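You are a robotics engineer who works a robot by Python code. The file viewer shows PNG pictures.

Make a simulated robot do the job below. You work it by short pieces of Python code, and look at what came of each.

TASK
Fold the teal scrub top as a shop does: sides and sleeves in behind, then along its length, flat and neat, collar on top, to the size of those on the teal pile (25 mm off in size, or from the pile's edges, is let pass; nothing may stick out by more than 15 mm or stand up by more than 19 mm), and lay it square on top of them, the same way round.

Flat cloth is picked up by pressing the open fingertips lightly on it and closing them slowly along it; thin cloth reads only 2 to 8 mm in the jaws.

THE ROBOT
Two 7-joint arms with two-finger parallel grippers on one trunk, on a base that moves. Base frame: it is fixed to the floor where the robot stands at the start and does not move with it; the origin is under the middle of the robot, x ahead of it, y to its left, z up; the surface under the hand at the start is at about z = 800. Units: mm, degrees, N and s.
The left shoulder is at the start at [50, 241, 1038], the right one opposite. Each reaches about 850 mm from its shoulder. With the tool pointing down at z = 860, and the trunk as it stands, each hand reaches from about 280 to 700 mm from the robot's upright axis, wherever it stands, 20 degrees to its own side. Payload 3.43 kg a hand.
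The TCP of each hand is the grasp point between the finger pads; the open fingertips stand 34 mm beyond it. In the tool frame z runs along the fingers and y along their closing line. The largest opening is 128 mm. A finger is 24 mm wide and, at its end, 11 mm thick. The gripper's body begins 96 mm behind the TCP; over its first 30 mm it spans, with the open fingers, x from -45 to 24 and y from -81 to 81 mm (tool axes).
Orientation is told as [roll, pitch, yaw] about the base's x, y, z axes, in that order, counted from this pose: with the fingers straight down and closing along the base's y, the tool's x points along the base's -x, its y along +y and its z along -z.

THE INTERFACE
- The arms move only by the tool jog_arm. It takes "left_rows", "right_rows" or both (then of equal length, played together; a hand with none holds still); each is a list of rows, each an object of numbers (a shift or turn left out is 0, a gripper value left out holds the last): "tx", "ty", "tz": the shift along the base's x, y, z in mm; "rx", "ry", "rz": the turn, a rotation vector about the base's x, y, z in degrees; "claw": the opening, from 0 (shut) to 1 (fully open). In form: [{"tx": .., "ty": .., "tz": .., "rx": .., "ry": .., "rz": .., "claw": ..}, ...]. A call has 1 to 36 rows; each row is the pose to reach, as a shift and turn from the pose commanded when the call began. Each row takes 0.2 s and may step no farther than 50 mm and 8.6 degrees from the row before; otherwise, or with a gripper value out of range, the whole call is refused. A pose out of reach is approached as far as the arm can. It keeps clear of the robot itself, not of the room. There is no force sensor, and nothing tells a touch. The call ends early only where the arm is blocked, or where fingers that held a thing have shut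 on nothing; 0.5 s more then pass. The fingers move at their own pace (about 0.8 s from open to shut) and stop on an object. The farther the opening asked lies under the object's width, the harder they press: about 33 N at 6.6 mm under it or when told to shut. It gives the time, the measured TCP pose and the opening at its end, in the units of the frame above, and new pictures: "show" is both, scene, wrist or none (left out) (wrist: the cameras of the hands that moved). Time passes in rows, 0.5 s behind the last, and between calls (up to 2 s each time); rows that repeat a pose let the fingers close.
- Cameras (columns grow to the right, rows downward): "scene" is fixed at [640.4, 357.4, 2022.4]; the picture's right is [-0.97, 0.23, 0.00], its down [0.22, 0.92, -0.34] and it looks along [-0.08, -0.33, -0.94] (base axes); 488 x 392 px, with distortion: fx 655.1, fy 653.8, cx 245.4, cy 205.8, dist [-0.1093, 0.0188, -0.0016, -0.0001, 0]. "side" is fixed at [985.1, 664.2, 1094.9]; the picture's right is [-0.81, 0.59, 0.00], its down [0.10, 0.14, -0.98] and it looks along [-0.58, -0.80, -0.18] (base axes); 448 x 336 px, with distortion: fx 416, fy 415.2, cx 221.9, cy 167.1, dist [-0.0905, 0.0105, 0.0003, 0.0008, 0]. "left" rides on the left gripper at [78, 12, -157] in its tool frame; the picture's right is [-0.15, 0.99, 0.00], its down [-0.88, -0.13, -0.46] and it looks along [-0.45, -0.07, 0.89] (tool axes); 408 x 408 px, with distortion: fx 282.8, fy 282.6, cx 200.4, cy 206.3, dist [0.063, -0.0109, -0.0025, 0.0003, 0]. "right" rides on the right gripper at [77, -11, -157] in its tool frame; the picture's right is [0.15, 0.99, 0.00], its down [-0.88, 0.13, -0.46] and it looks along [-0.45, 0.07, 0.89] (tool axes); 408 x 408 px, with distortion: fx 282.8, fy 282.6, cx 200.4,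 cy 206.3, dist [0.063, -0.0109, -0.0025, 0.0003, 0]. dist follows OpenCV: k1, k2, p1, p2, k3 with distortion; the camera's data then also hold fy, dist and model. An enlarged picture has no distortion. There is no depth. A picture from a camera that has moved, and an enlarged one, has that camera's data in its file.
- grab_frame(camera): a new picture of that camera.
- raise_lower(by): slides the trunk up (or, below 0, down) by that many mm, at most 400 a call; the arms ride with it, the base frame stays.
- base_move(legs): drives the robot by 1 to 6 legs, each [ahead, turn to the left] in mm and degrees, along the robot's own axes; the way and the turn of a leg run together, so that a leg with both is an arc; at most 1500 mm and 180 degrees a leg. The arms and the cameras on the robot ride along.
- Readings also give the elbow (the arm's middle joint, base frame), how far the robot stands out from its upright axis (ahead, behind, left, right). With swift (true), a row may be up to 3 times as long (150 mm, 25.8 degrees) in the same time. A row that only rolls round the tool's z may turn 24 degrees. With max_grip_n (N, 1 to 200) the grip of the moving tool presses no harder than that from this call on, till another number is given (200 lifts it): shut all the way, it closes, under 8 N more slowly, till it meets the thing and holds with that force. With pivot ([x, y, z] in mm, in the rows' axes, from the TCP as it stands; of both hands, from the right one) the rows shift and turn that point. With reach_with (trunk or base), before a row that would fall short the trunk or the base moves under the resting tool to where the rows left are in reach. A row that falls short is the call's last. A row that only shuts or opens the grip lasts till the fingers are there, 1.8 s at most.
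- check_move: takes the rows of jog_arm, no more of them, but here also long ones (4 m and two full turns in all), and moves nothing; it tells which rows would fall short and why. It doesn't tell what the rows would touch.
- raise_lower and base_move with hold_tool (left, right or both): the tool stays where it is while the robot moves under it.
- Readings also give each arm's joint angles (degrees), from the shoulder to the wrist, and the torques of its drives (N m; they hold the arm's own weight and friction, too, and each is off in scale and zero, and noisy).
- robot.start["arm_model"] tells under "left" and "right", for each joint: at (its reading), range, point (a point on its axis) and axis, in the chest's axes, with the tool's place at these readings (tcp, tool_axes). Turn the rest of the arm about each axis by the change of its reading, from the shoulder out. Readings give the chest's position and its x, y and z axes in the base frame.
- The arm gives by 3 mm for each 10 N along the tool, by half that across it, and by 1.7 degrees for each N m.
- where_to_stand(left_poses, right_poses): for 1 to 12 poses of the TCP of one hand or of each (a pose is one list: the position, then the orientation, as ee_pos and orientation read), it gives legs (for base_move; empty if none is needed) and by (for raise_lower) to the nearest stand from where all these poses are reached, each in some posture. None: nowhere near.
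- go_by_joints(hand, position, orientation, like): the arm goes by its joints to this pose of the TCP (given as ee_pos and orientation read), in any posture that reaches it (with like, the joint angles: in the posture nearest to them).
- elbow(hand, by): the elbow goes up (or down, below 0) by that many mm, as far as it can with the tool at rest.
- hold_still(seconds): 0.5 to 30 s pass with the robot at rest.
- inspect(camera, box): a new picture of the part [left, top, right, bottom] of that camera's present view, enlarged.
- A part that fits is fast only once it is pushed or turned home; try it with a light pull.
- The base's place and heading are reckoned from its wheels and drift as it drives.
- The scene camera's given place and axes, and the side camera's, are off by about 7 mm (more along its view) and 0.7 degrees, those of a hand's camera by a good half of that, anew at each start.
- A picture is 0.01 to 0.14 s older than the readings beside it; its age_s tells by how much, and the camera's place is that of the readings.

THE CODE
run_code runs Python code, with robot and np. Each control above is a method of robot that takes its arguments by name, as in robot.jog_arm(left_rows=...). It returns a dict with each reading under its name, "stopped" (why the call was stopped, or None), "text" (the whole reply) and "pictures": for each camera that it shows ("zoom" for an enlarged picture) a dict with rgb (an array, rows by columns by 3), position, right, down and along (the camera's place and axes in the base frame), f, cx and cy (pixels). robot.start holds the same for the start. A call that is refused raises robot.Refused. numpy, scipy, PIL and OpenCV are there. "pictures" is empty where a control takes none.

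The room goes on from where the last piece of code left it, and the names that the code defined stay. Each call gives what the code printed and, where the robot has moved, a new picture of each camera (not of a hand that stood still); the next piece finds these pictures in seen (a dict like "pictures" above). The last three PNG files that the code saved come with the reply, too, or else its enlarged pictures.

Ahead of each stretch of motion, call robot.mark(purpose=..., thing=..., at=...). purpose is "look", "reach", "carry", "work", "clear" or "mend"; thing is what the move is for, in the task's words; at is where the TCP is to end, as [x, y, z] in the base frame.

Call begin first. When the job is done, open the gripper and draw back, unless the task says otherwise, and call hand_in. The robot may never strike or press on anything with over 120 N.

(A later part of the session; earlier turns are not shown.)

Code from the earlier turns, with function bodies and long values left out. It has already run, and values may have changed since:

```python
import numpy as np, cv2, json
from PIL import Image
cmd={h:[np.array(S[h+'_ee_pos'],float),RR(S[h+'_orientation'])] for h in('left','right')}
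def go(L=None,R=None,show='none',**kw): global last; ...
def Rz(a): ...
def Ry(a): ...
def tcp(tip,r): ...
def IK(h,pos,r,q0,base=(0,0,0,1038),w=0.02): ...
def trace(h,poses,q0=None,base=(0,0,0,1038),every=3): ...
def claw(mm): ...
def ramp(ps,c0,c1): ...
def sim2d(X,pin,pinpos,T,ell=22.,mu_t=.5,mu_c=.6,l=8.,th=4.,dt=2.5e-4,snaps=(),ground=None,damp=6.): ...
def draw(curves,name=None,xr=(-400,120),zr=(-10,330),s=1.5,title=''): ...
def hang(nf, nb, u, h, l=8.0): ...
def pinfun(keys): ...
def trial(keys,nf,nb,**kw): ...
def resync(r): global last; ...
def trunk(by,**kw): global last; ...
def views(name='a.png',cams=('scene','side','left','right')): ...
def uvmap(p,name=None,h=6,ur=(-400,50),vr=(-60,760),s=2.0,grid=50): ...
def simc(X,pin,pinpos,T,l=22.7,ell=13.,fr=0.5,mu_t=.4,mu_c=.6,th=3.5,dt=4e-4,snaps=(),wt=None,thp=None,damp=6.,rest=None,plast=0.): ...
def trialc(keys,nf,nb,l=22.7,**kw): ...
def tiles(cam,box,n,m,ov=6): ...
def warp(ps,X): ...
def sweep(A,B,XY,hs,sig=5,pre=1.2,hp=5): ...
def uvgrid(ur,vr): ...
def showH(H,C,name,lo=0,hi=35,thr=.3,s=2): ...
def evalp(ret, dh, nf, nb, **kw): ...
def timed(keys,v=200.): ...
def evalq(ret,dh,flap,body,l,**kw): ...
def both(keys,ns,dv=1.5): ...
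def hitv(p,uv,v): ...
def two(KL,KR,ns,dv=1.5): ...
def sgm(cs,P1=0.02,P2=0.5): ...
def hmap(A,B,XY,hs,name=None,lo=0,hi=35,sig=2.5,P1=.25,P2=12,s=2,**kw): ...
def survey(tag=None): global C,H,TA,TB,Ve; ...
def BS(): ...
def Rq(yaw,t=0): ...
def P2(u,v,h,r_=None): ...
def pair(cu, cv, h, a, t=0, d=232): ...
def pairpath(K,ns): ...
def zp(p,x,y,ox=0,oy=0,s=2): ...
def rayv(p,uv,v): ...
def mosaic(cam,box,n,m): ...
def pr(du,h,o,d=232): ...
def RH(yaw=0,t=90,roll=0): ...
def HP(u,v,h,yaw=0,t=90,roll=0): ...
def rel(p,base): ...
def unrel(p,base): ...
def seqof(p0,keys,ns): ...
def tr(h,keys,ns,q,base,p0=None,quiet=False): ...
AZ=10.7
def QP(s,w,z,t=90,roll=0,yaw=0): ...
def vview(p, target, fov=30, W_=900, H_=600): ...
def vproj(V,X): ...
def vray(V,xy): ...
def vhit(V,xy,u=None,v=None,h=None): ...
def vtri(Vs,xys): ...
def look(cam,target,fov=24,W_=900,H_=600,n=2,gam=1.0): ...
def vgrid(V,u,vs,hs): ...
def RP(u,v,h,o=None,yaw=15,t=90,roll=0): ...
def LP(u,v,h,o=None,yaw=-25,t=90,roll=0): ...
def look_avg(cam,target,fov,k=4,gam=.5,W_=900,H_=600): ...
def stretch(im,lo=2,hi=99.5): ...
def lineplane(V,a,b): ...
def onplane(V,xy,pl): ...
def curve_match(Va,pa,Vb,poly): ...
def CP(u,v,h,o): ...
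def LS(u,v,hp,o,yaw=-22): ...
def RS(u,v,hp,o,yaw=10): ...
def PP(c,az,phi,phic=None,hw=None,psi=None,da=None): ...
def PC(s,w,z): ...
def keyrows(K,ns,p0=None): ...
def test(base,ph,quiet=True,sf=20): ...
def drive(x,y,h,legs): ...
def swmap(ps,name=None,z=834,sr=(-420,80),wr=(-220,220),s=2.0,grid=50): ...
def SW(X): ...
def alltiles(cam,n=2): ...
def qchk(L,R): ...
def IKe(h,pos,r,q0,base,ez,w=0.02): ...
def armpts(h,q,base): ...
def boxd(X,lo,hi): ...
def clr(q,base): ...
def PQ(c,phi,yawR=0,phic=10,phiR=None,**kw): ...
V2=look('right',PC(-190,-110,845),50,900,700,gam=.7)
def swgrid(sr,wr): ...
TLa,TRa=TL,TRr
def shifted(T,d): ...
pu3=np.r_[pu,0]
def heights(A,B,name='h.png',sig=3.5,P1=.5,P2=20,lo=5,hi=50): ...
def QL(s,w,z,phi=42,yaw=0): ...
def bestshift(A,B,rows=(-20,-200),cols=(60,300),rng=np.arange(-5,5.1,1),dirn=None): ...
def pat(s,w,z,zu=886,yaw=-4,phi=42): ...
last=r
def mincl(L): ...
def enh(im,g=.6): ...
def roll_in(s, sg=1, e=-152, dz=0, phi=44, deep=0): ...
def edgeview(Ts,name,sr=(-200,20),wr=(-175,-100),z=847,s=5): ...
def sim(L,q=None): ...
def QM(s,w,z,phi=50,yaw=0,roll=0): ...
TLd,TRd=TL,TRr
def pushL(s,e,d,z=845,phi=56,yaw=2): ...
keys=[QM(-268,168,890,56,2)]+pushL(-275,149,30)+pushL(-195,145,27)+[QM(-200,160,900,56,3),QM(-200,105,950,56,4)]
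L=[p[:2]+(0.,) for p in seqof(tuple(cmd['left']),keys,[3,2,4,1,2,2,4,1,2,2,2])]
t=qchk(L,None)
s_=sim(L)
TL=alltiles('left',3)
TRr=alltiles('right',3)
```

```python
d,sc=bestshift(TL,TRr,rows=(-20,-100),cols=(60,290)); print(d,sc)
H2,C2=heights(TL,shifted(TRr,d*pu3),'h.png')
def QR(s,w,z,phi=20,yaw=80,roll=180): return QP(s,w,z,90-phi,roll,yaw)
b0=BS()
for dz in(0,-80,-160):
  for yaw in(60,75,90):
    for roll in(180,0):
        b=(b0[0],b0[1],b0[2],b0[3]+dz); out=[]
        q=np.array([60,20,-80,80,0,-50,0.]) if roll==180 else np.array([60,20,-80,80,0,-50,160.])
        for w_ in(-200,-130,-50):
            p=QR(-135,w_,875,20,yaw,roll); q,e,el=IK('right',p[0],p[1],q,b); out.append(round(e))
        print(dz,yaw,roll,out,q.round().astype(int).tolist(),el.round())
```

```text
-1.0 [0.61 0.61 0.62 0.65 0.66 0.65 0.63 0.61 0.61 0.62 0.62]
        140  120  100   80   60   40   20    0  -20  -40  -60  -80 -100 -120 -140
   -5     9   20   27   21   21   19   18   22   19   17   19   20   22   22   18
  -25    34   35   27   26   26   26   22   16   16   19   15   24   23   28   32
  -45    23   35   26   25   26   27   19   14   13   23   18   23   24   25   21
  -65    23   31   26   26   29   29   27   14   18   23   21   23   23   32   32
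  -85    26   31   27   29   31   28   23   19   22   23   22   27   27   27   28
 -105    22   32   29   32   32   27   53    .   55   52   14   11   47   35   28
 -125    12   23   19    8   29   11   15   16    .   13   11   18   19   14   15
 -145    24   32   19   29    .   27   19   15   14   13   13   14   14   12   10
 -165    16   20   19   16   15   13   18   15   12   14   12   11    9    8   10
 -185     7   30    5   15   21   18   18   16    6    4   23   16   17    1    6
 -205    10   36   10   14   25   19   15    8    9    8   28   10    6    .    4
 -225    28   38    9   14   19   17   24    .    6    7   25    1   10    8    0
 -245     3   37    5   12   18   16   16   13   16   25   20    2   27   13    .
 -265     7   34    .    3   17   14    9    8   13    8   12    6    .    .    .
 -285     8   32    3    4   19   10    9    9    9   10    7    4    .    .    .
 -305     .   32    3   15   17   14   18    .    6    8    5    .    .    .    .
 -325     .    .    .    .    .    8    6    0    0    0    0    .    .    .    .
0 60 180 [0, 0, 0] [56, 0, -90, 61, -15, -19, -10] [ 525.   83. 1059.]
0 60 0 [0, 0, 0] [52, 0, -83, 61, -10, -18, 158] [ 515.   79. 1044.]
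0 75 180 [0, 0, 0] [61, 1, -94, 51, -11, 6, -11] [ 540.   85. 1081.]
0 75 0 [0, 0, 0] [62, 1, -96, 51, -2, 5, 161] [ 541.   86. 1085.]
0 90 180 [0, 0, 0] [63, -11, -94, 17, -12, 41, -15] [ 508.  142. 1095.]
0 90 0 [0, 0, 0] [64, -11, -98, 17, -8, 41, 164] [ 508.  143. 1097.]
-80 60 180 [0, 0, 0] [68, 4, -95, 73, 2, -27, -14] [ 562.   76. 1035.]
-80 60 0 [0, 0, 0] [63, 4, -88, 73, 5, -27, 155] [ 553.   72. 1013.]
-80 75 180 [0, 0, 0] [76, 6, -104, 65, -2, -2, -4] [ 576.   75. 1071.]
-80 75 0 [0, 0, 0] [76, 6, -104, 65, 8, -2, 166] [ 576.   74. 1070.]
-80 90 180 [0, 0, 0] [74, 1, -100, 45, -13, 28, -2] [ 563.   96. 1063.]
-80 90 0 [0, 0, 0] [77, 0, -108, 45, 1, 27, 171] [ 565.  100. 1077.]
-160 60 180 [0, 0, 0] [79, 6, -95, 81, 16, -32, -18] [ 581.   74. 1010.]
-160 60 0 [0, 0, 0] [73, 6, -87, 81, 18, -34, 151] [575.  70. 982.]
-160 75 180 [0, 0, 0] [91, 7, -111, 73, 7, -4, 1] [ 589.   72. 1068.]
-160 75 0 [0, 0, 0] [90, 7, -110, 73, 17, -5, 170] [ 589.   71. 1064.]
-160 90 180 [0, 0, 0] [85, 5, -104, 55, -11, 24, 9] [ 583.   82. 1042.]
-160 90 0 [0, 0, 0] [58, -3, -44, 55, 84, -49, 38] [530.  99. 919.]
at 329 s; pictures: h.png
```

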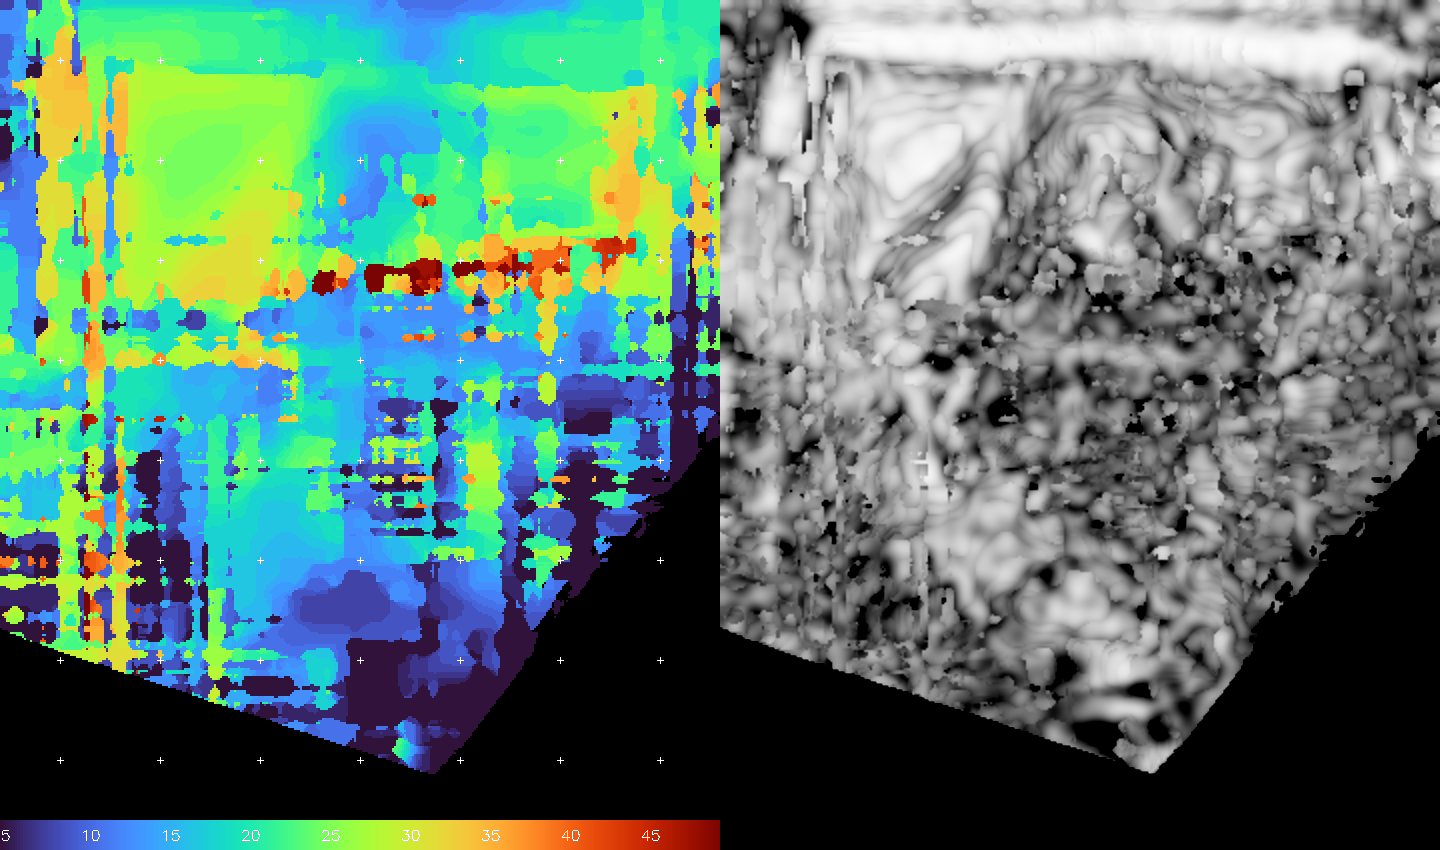

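```python
def dragR(s,w,d,z=850,phi=56,yaw=2): return [QM(s,w,880,phi,yaw),QM(s,w,z+3,phi,yaw),QM(s,w-1,z,phi,yaw),QM(s,w-d,z,phi,yaw),QM(s-1,w-d,z+10,phi,yaw),QM(s,w-d,882,phi,yaw)]
keys=dragR(-286,106,15,849.5)+dragR(-200,92,14,851)+[QM(-240,92,965,58,4)]
L=[p[:2]+(0.,) for p in seqof(tuple(cmd['left']),keys,[3,2,1,3,1,1,2,2,1,3,1,1,3])]
L[-1]=L[-1][:2]+(claw(120),); L[-2]=L[-2][:2]+(claw(80),)
t=qchk(L,None); s_=sim(L); print(t,s_)
robot.mark(purpose='work',thing='teal scrub top',at=QM(-200,78,851,56,2)[0].tolist())
if t.startswith('every') and s_[1]>85: r=go(L)
TL=alltiles('left',3); TRr=alltiles('right',3)
print(SW(TL[0]['position']))
edgeview([TL,TLd],'b.png',sr=(-350,20),wr=(90,175),z=852,s=3)
Image.fromarray(np.hstack([swmap(TL,z=850,sr=(-380,40)),swmap(TRr,z=850,sr=(-380,40))])).save('c.png')
```

```text
every row is in reach (np.float64(0.0), 112, np.float64(9.0), [79, 75, -84, 105, 74, -57, -66], -68, 64)
left [478.6, 723.8, 994.3] [31.9, 0.2, -75.4] open 119.2 | cmd [478.9 723.6 993.8] | q [79.5, 74.5, -84.5, 105.1, 73.6, -56.5, -66.2] tq [9.29, 1.92, 7.05, -1.2, -0.24, 0.39, -0.03]
right [632.6, 357.4, 1071.5] [-24.9, -14.8, 113.5] open 119.9 | cmd [ 632.7  357.5 1069.2] | q [71.9, 19.7, -59.7, 103.1, 55.9, -96.2, -15.1] tq [10.16, -0.52, 5.72, 1.94, -0.54, 0.38, -0.05]
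t 334.5 stopped None chest [152.1, 151.2, 1232.0] base [149.8, 153.5, 25.8]
[-336.9575119   162.85859472 1134.2       ]
at 335 s; pictures: scene, left, side, b.png, c.png
```

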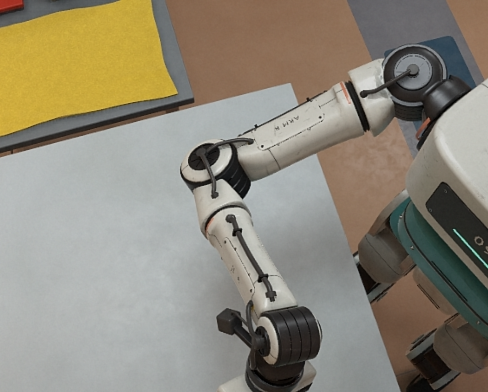

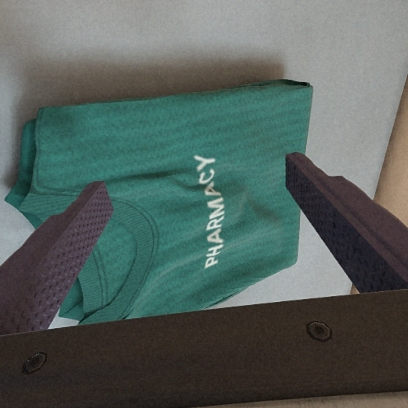

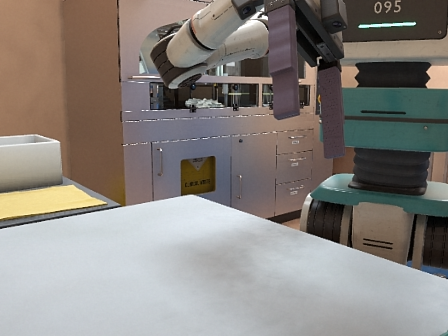

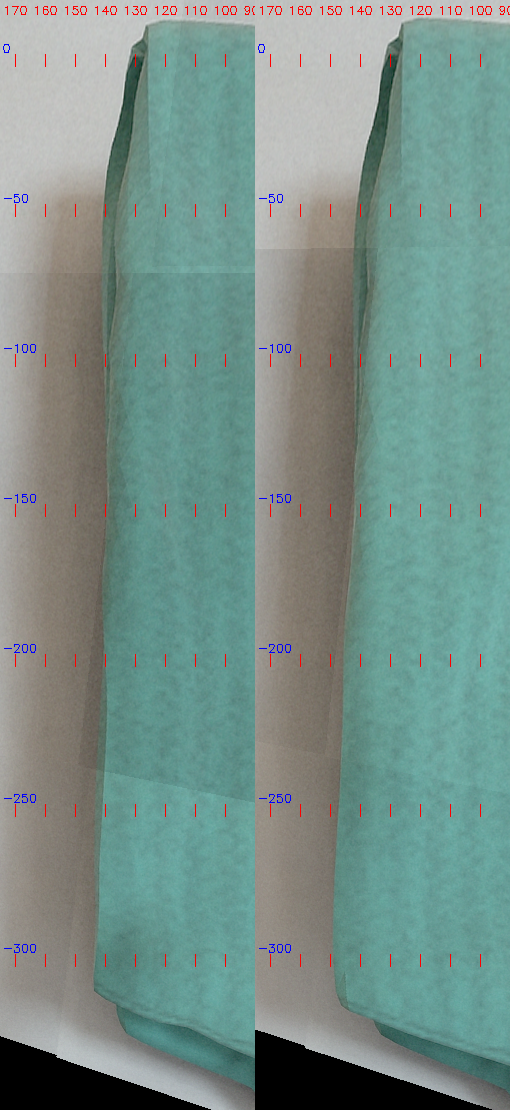

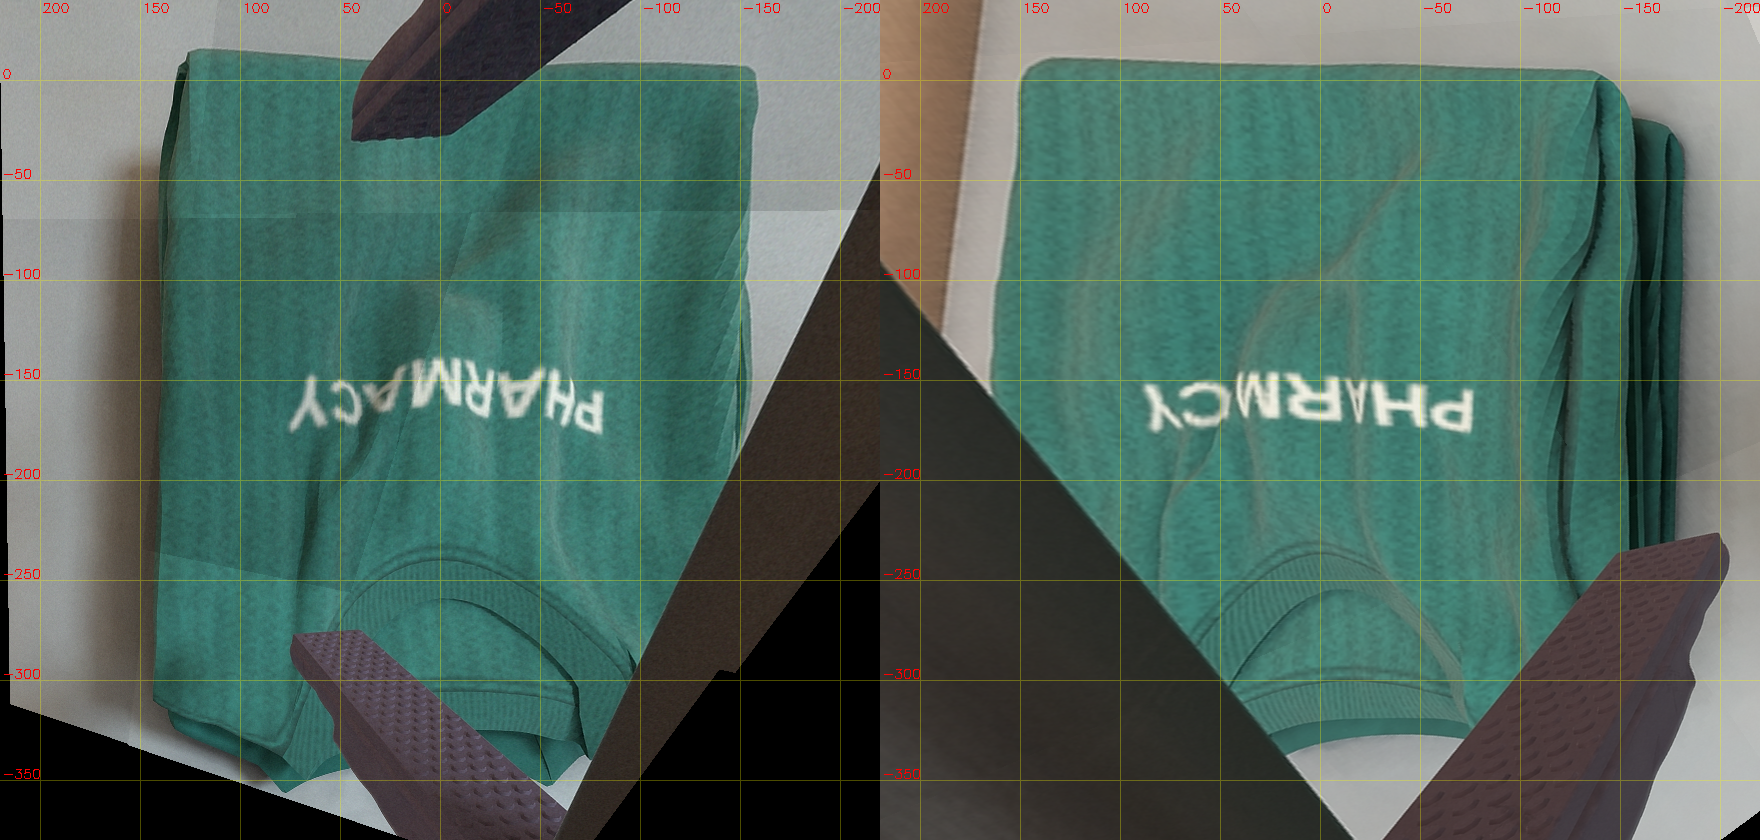

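```python
YR=78
def RB(s,w,z,o=44,phi=20,yaw=YR):
    # by the lower fingertip's bottom edge
    r_=Rz(AZ+yaw)*Ry(-(90-phi))*Rz(90); up=(Rz(AZ+yaw)*Ry(phi)).apply([0,0,1.])
    return (tcp(PC(s,w,z)+(o/2+11)*up,r_),r_,claw(o))
r0=tuple(cmd['right'])
R=ramp(seqof(r0,[RB(-150,-235,925,60,36,58)[:2],RB(-143,-175,872)[:2],RB(-137,-143,862)[:2]],[6,5,2]),claw(120),claw(44))
t=qchk(None,R+[RB(-135,-135,842),RB(-118,-50,842)]); print(t); trace('right',R,base=BS())
robot.mark(purpose='reach',thing='teal scrub top',at=R[-1][0].tolist())
if t.startswith('every'): r=go(None,R)
V2=look('right',PC(-135,-135,855),40,1000,700,gam=.6); Image.fromarray(V2['rgb']).save('c.png'); print(SW(V2['position']))
```

```text
every row is in reach
r 0 [ 635.  368. 1054.] err 0.0 q [69, 22, -62, 105, 52, -89, -21] elb [ 595.  -13. 1137.]
r 3 [ 640.  399. 1009.] err 0.0 q [63, 27, -70, 107, 40, -66, -40] elb [ 586.  -44. 1109.]
r 6 [644. 429. 965.] err 0.0 q [59, 29, -76, 99, 38, -39, -59] elb [ 577.  -61. 1091.]
r 9 [641. 455. 927.] err 0.0 q [66, 27, -95, 85, 52, -6, -71] elb [ 589.  -45. 1115.]
r 12 [641. 496. 905.] err 0.0 q [72, 16, -109, 70, 51, 9, -63] elb [ 588.   15. 1130.]
Traceback (most recent call last):
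  File "code179", line 11, in <module>
    if t.startswith('every'): r=go(None,R)
                                ~~^^^^^^^^
  File "code3", line 35, in go
    r=robot.jog_arm(show=show,**a,**kw); last=r
Refused: row 1 steps farther than a row can; nothing moved
at 335 s; pictures: scene, side
```

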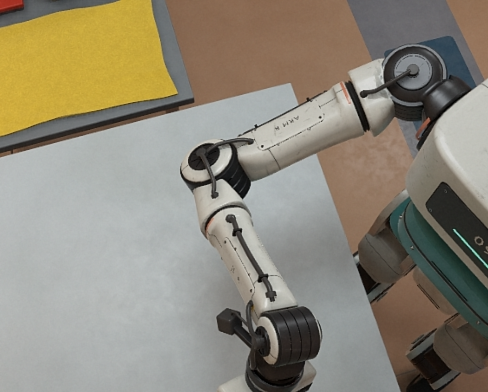

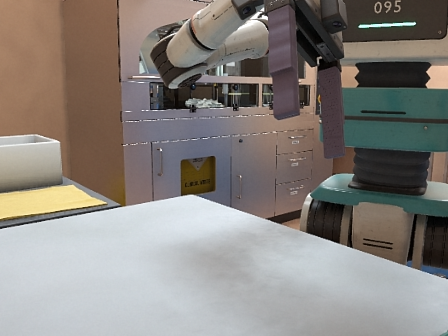

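```python
P_=seqof(r0,[RB(-150,-235,925,60,36,58)[:2],RB(-143,-175,872)[:2],RB(-137,-143,862)[:2]],[8,5,2])
R=[p[:2]+(claw(max(44,120-10*(i+1))),) for i,p in enumerate(P_)]
a=[r0]+R; print(max(np.degrees((a[i+1][1]*a[i][1].inv()).magnitude()) for i in range(len(R))))
t=qchk(None,R); print(t)
if t.startswith('every'): r=go(None,R)
V2=look('right',PC(-135,-135,855),40,1000,700,gam=.6); Image.fromarray(V2['rgb']).save('c.png'); print(SW(V2['position']))
```

```text
6.491703792234729
every row is in reach
left [478.5, 724.0, 993.9] [31.9, 0.1, -75.4] open 119.2 | cmd [478.9 723.6 993.8] | q [79.5, 74.5, -84.5, 105.1, 73.6, -56.5, -66.2] tq [9.84, 1.78, 6.95, -0.96, -0.3, 0.31, -0.02]
right [640.3, 496.4, 903.5] [-69.9, 0.2, 178.7] open 43.6 | cmd [640.7 495.7 904.6] | q [74.5, 15.1, -114.3, 69.4, 65.6, 12.0, -73.0] tq [10.54, -1.59, 5.57, 0.72, 0.02, 1.29, -0.07]
t 338.7 stopped None chest [152.1, 151.3, 1232.0] base [149.8, 153.5, 25.8]
[ -97.56032993 -315.58986775  969.17819571]
at 339 s; pictures: scene, right, side, c.png
```

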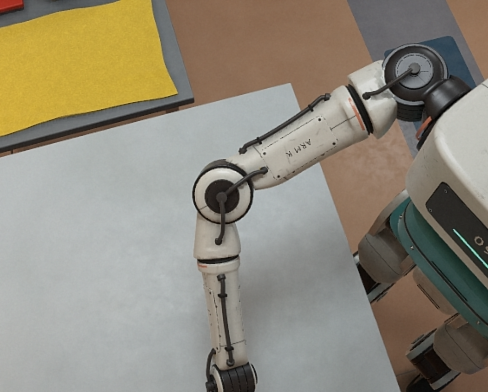

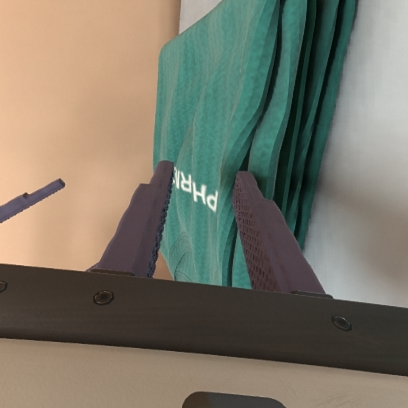

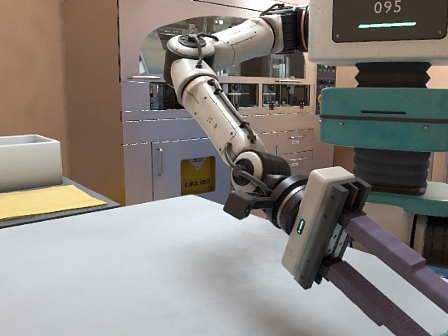

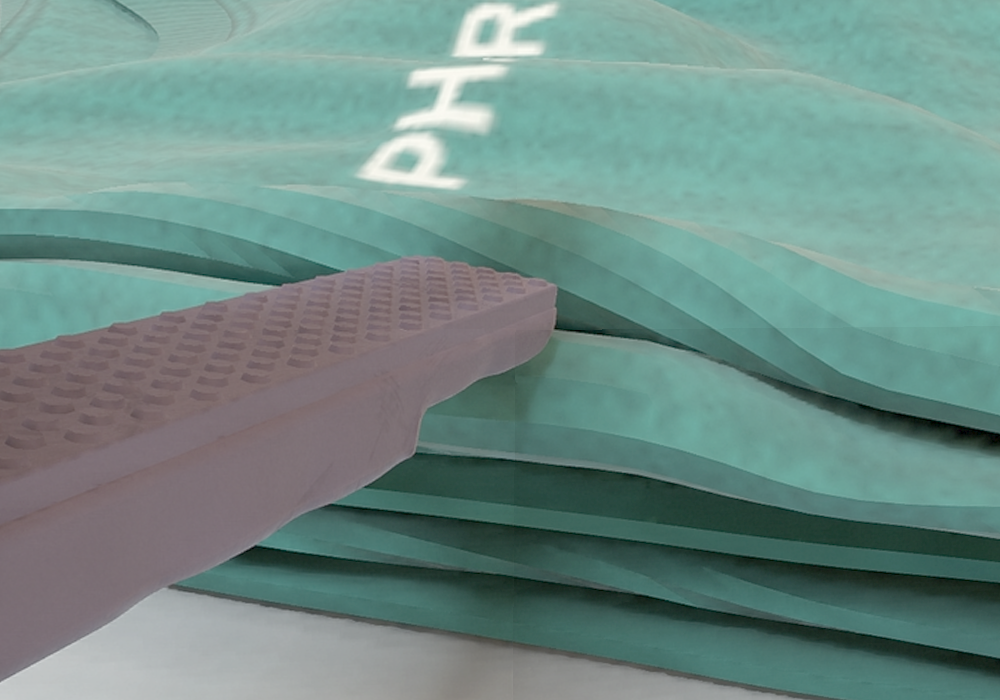

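```python
robot.mark(purpose='work',thing='teal scrub top',at=RB(-120,-62,842)[0].tolist())
R=[RB(-137,-141,853),RB(-137,-140,846),RB(-136,-137,842.5),RB(-135,-132,842)]
r=go(None,R)
V2=look('right',PC(-135,-130,852),36,1000,700,gam=.6); V1=look('left',PC(-135,-125,860),20,1000,500,gam=.7); Image.fromarray(np.vstack([V2['rgb'],V1['rgb']])).save('c.png')
```

```text
left [478.3, 723.8, 994.1] [31.9, 0.2, -75.4] open 119.2 | cmd [478.9 723.6 993.8] | q [79.5, 74.5, -84.5, 105.1, 73.6, -56.5, -66.2] tq [9.44, 1.34, 6.8, -1.03, -0.25, 0.33, -0.04]
right [640.3, 506.8, 884.9] [-70.0, 0.2, 178.7] open 43.6 | cmd [640.6 506.9 884.6] | q [73.0, 11.3, -116.6, 63.3, 64.0, 15.0, -69.9] tq [9.8, -1.56, 4.74, 0.72, 0.1, 0.38, -0.12]
t 340.0 stopped None chest [151.9, 151.0, 1232.0] base [149.8, 153.5, 25.8]
at 340 s; pictures: scene, right, side, c.png
```

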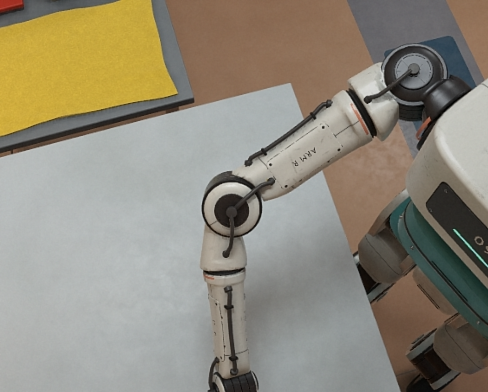

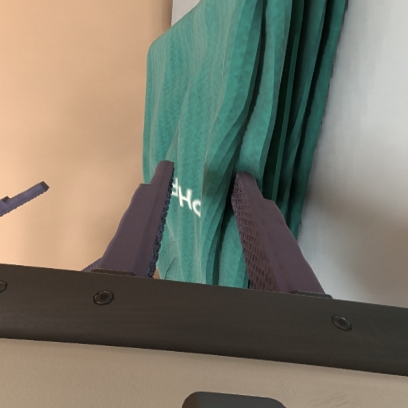

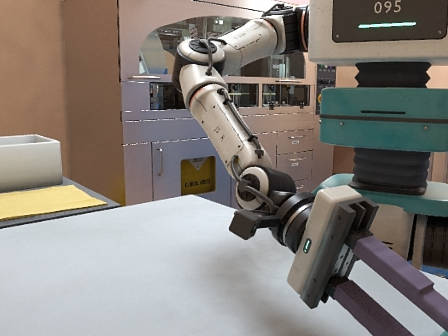

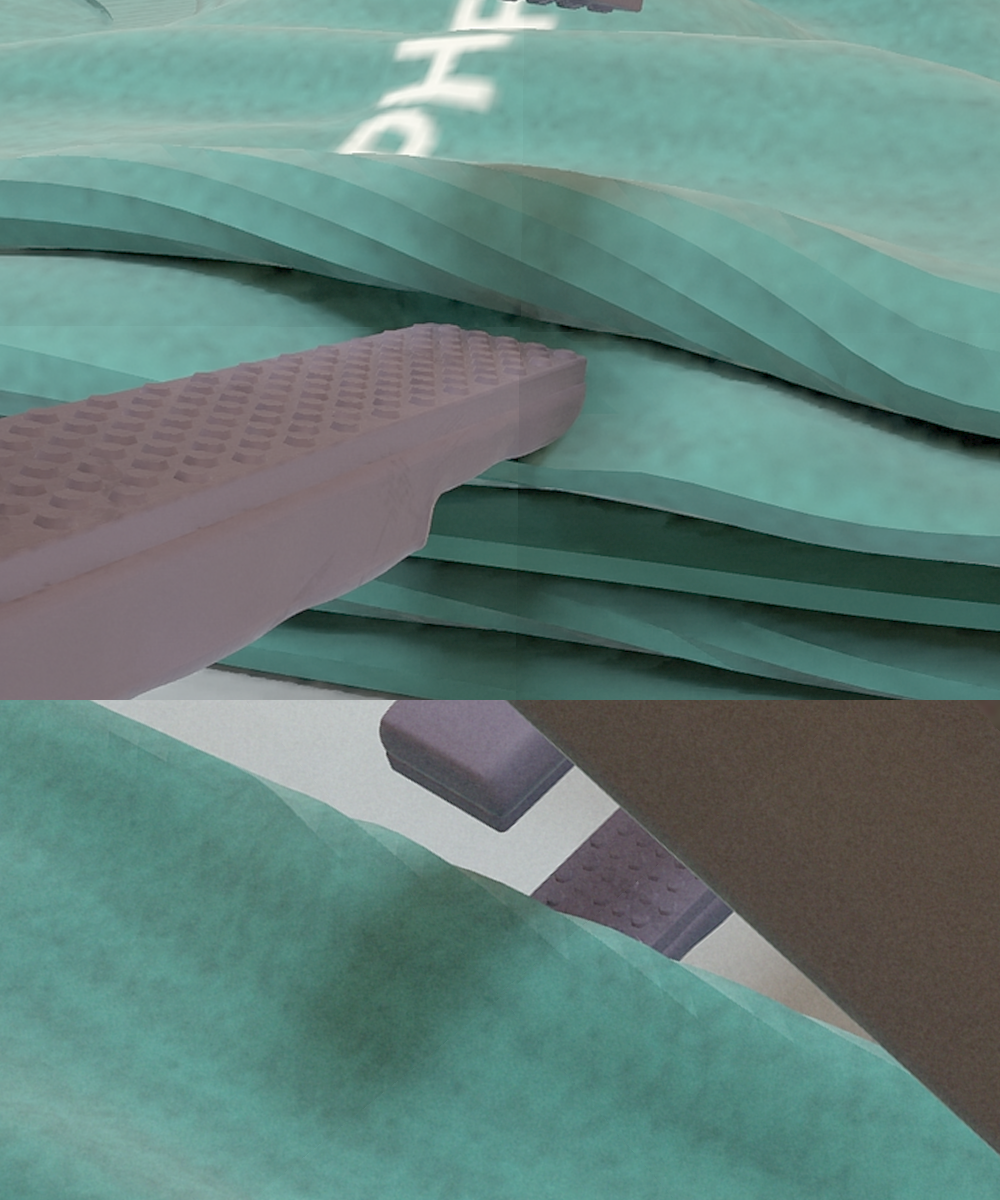

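```python
def RBw(w,z,o=44): return RB(-135+(w+132)*np.tan(np.radians(90-YR)),w,z,o)
R=[RBw(w_,z_) for w_,z_ in[(-127,842.5),(-121,843),(-115,843),(-109,843),(-103,843)]]
r=go(None,R)
V2=look('right',PC(-125,-130,852),50,1000,700,gam=.6); V1=look('left',PC(-135,-105,860),30,1000,500,gam=.7); Image.fromarray(np.vstack([V2['rgb'],V1['rgb']])).save('c.png')
```

```text
left [478.5, 723.7, 994.2] [31.9, 0.2, -75.4] open 119.2 | cmd [478.9 723.6 993.8] | q [79.5, 74.5, -84.5, 105.1, 73.6, -56.5, -66.2] tq [9.79, 1.41, 7.37, -0.8, -0.27, 0.29, -0.01]
right [640.8, 536.6, 885.9] [-69.9, 0.2, 178.7] open 43.6 | cmd [641.3 536.5 885.6] | q [73.9, 4.6, -120.1, 55.4, 62.6, 16.7, -63.1] tq [11.23, -1.81, 4.65, -0.1, 0.04, 0.78, -0.05]
t 341.5 stopped None chest [152.0, 150.9, 1232.0] base [149.8, 153.5, 25.8]
at 343 s; pictures: scene, right, side, c.png
```

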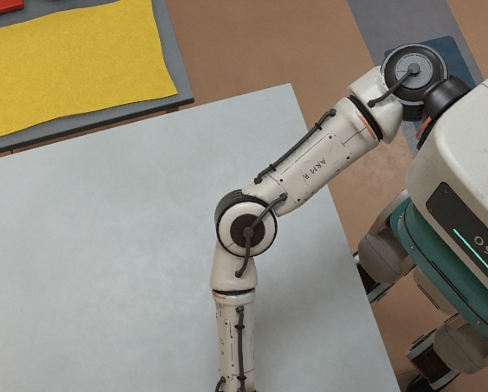

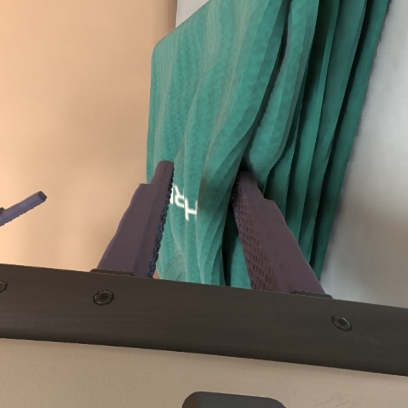

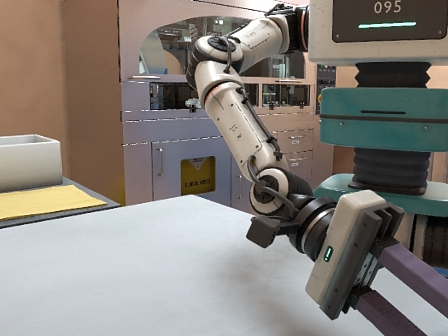

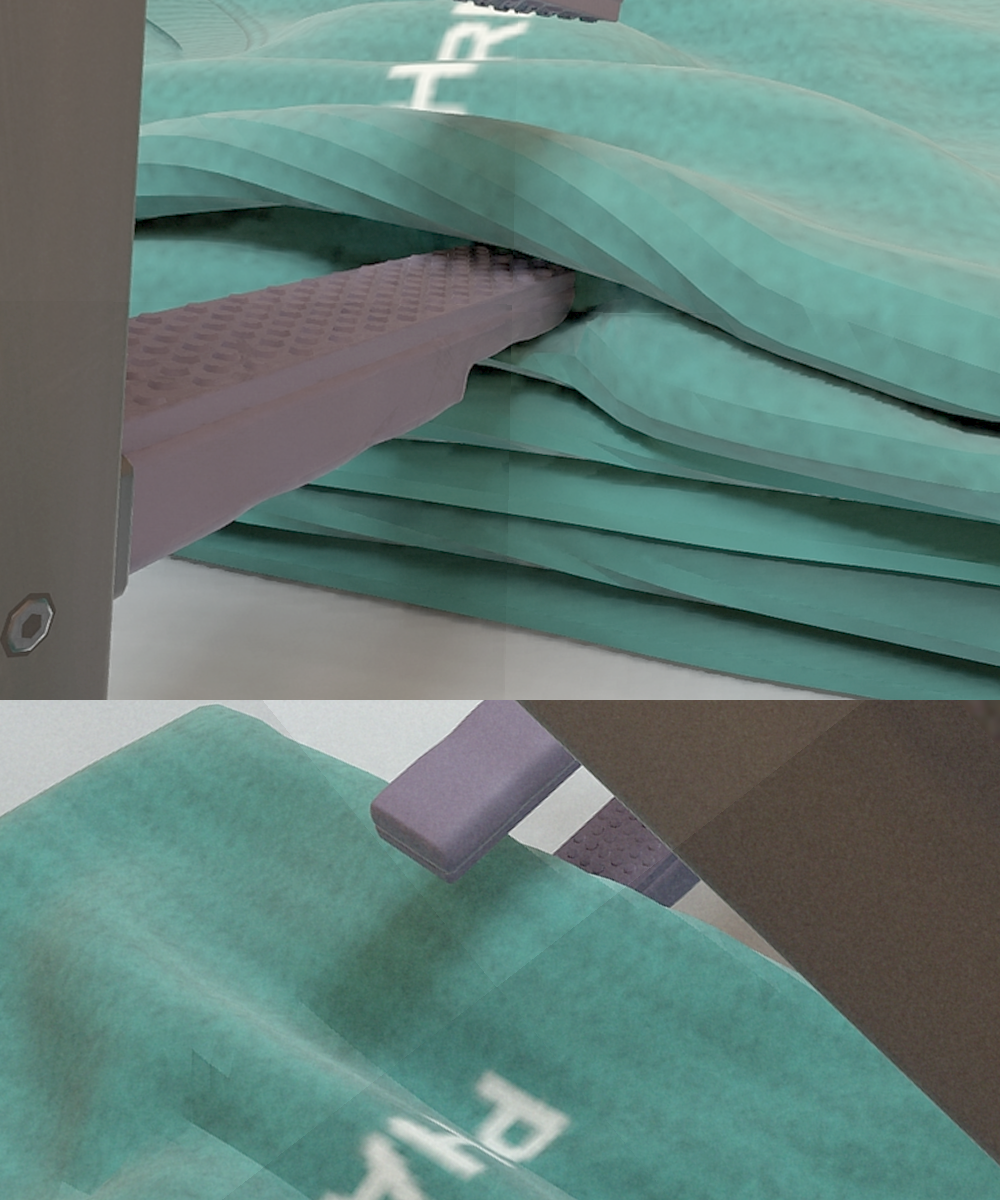

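```python
r=go(None,[RBw(-103,847),RBw(-103,852),RBw(-103,856)])
V2=look('right',PC(-115,-130,852),56,1000,700,gam=.6); V1=look('left',PC(-135,-85,860),36,1000,500,gam=.7); Image.fromarray(np.vstack([V2['rgb'],V1['rgb']])).save('c.png')
TRr=alltiles('right',3); Image.fromarray(enh(swmap(TRr,z=840,sr=(-220,40),wr=(-200,-60),s=4,grid=20))).save('b.png'); print(SW(TRr[0]['position']))
```

```text
left [478.5, 724.0, 994.0] [31.9, 0.1, -75.4] open 119.2 | cmd [478.9 723.6 993.8] | q [79.5, 74.5, -84.5, 105.1, 73.6, -56.5, -66.2] tq [9.92, 1.74, 7.17, -1.06, -0.3, 0.27, 0.0]
right [641.3, 537.1, 897.3] [-69.9, 0.2, 178.7] open 43.6 | cmd [641.3 536.5 898.6] | q [75.0, 5.7, -118.8, 57.8, 62.7, 15.0, -63.7] tq [11.72, -2.08, 5.22, 0.63, 0.03, 1.09, -0.05]
t 344.1 stopped None chest [152.1, 151.3, 1232.0] base [149.8, 153.5, 25.8]
[ -87.29958503 -278.1626741   961.7       ]
at 355 s; pictures: scene, right, side, c.png, b.png
```

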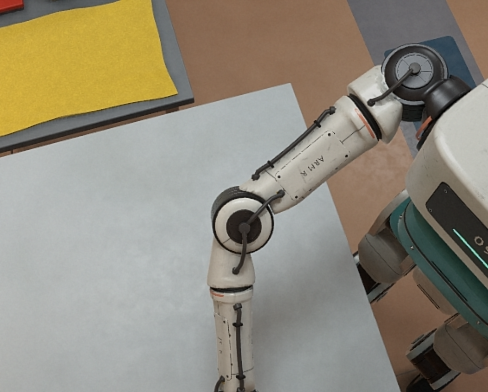

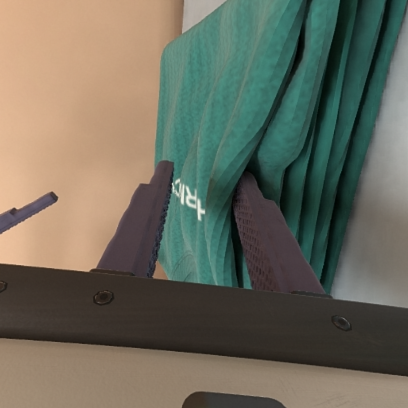

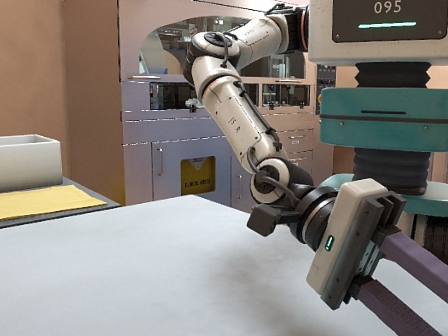

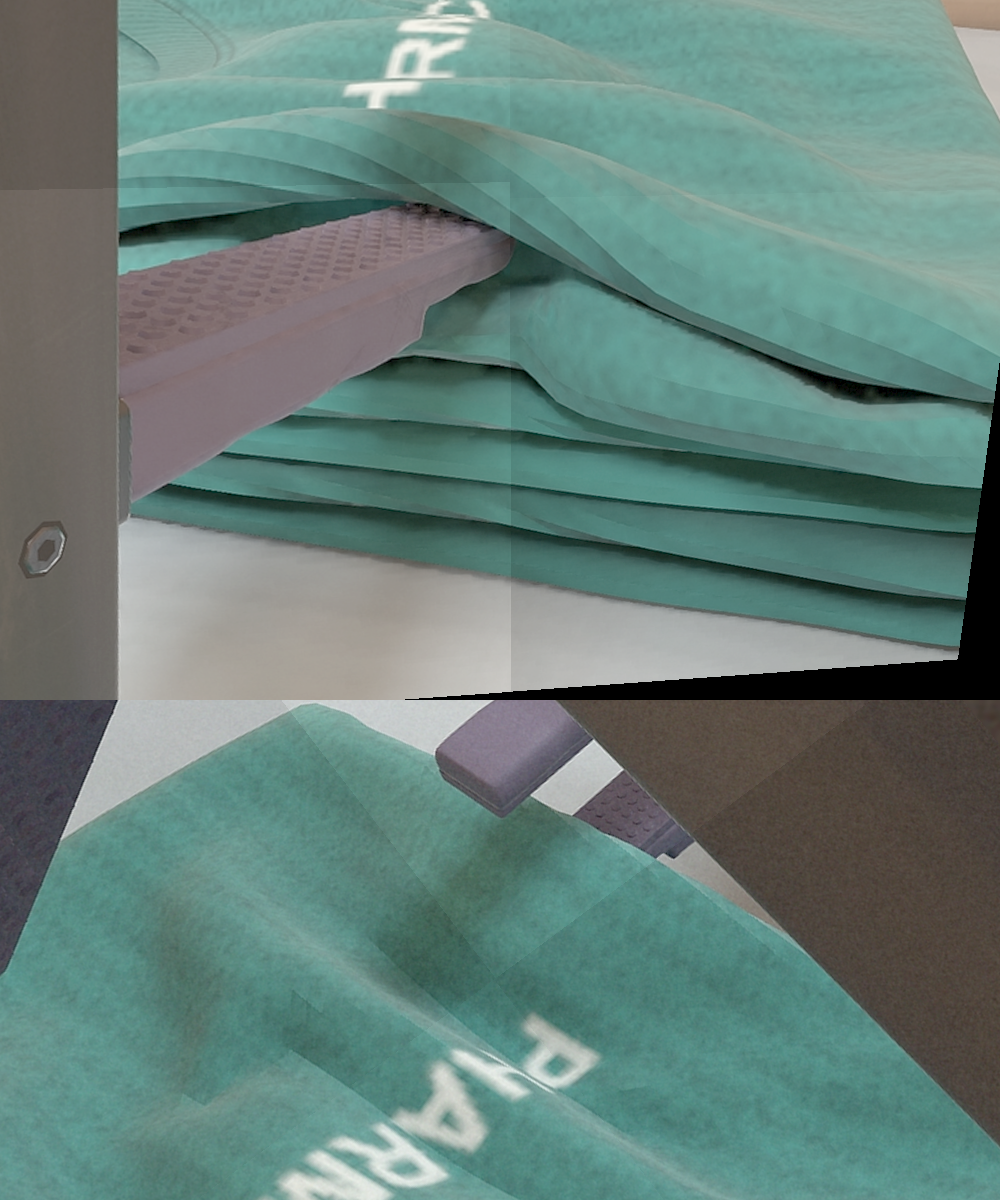

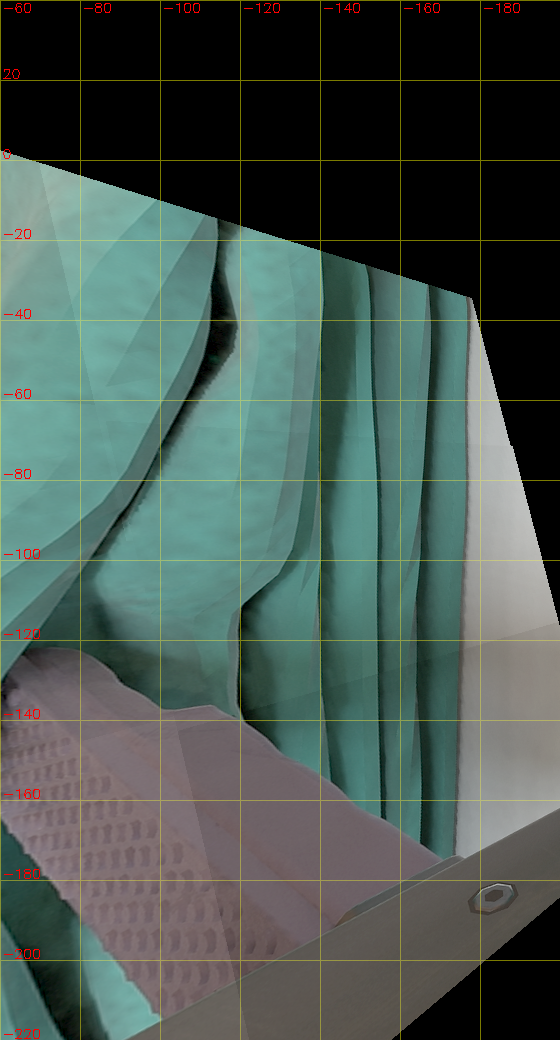

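```python
robot.mark(purpose='work',thing='teal scrub top',at=RBw(-124,855,5)[0].tolist())
r=go(None,[RBw(-101,856,36),RBw(-99,856,26),RBw(-99,856,16),RBw(-99,856,12),RBw(-99,856,5)[:2]+(0,)])
Va=look('right',PC(-125,-115,865),40,1000,500,gam=.6)
if last['right_opening']>2:
    r=go(None,[RBw(w_,z_,5)[:2]+(0,) for w_,z_ in[(-104,856),(-110,856),(-116,855.5),(-122,855)]])
V2=look('right',PC(-115,-130,852),56,1000,700,gam=.6); V1=look('left',PC(-135,-85,860),36,1000,500,gam=.7); Image.fromarray(np.vstack([Va['rgb'],V2['rgb'],V1['rgb']])).save('c.png')
```

```text
left [478.5, 723.9, 993.9] [31.9, 0.2, -75.4] open 119.2 | cmd [478.9 723.6 993.8] | q [79.5, 74.5, -84.5, 105.1, 73.6, -56.5, -66.2] tq [9.95, 1.7, 7.12, -1.02, -0.3, 0.3, 0.0]
right [640.4, 534.5, 879.3] [-70.0, 0.2, 178.7] open 5.0 | cmd [641.2 534.  880.3] | q [72.8, 4.7, -119.5, 54.8, 61.5, 17.0, -63.2] tq [11.06, -2.34, 4.98, 0.07, 0.05, 1.21, -0.11]
t 357.4 stopped None chest [152.1, 151.2, 1232.0] base [149.8, 153.5, 25.8]
left [478.4, 724.0, 993.9] [31.9, 0.1, -75.4] open 119.2 | cmd [478.9 723.6 993.8] | q [79.5, 74.5, -84.5, 105.1, 73.6, -56.5, -66.2] tq [10.07, 1.61, 7.05, -0.91, -0.31, 0.28, 0.02]
right [639.8, 510.7, 878.6] [-70.0, 0.2, 178.7] open 5.0 | cmd [640.7 510.5 879.3] | q [71.8, 10.3, -116.0, 61.4, 61.5, 15.1, -67.9] tq [11.51, -1.91, 5.18, 0.76, -0.02, 1.26, -0.1]
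t 359.9 stopped None chest [152.1, 151.2, 1232.0] base [149.8, 153.6, 25.8]
at 360 s; pictures: scene, right, side, c.png
```

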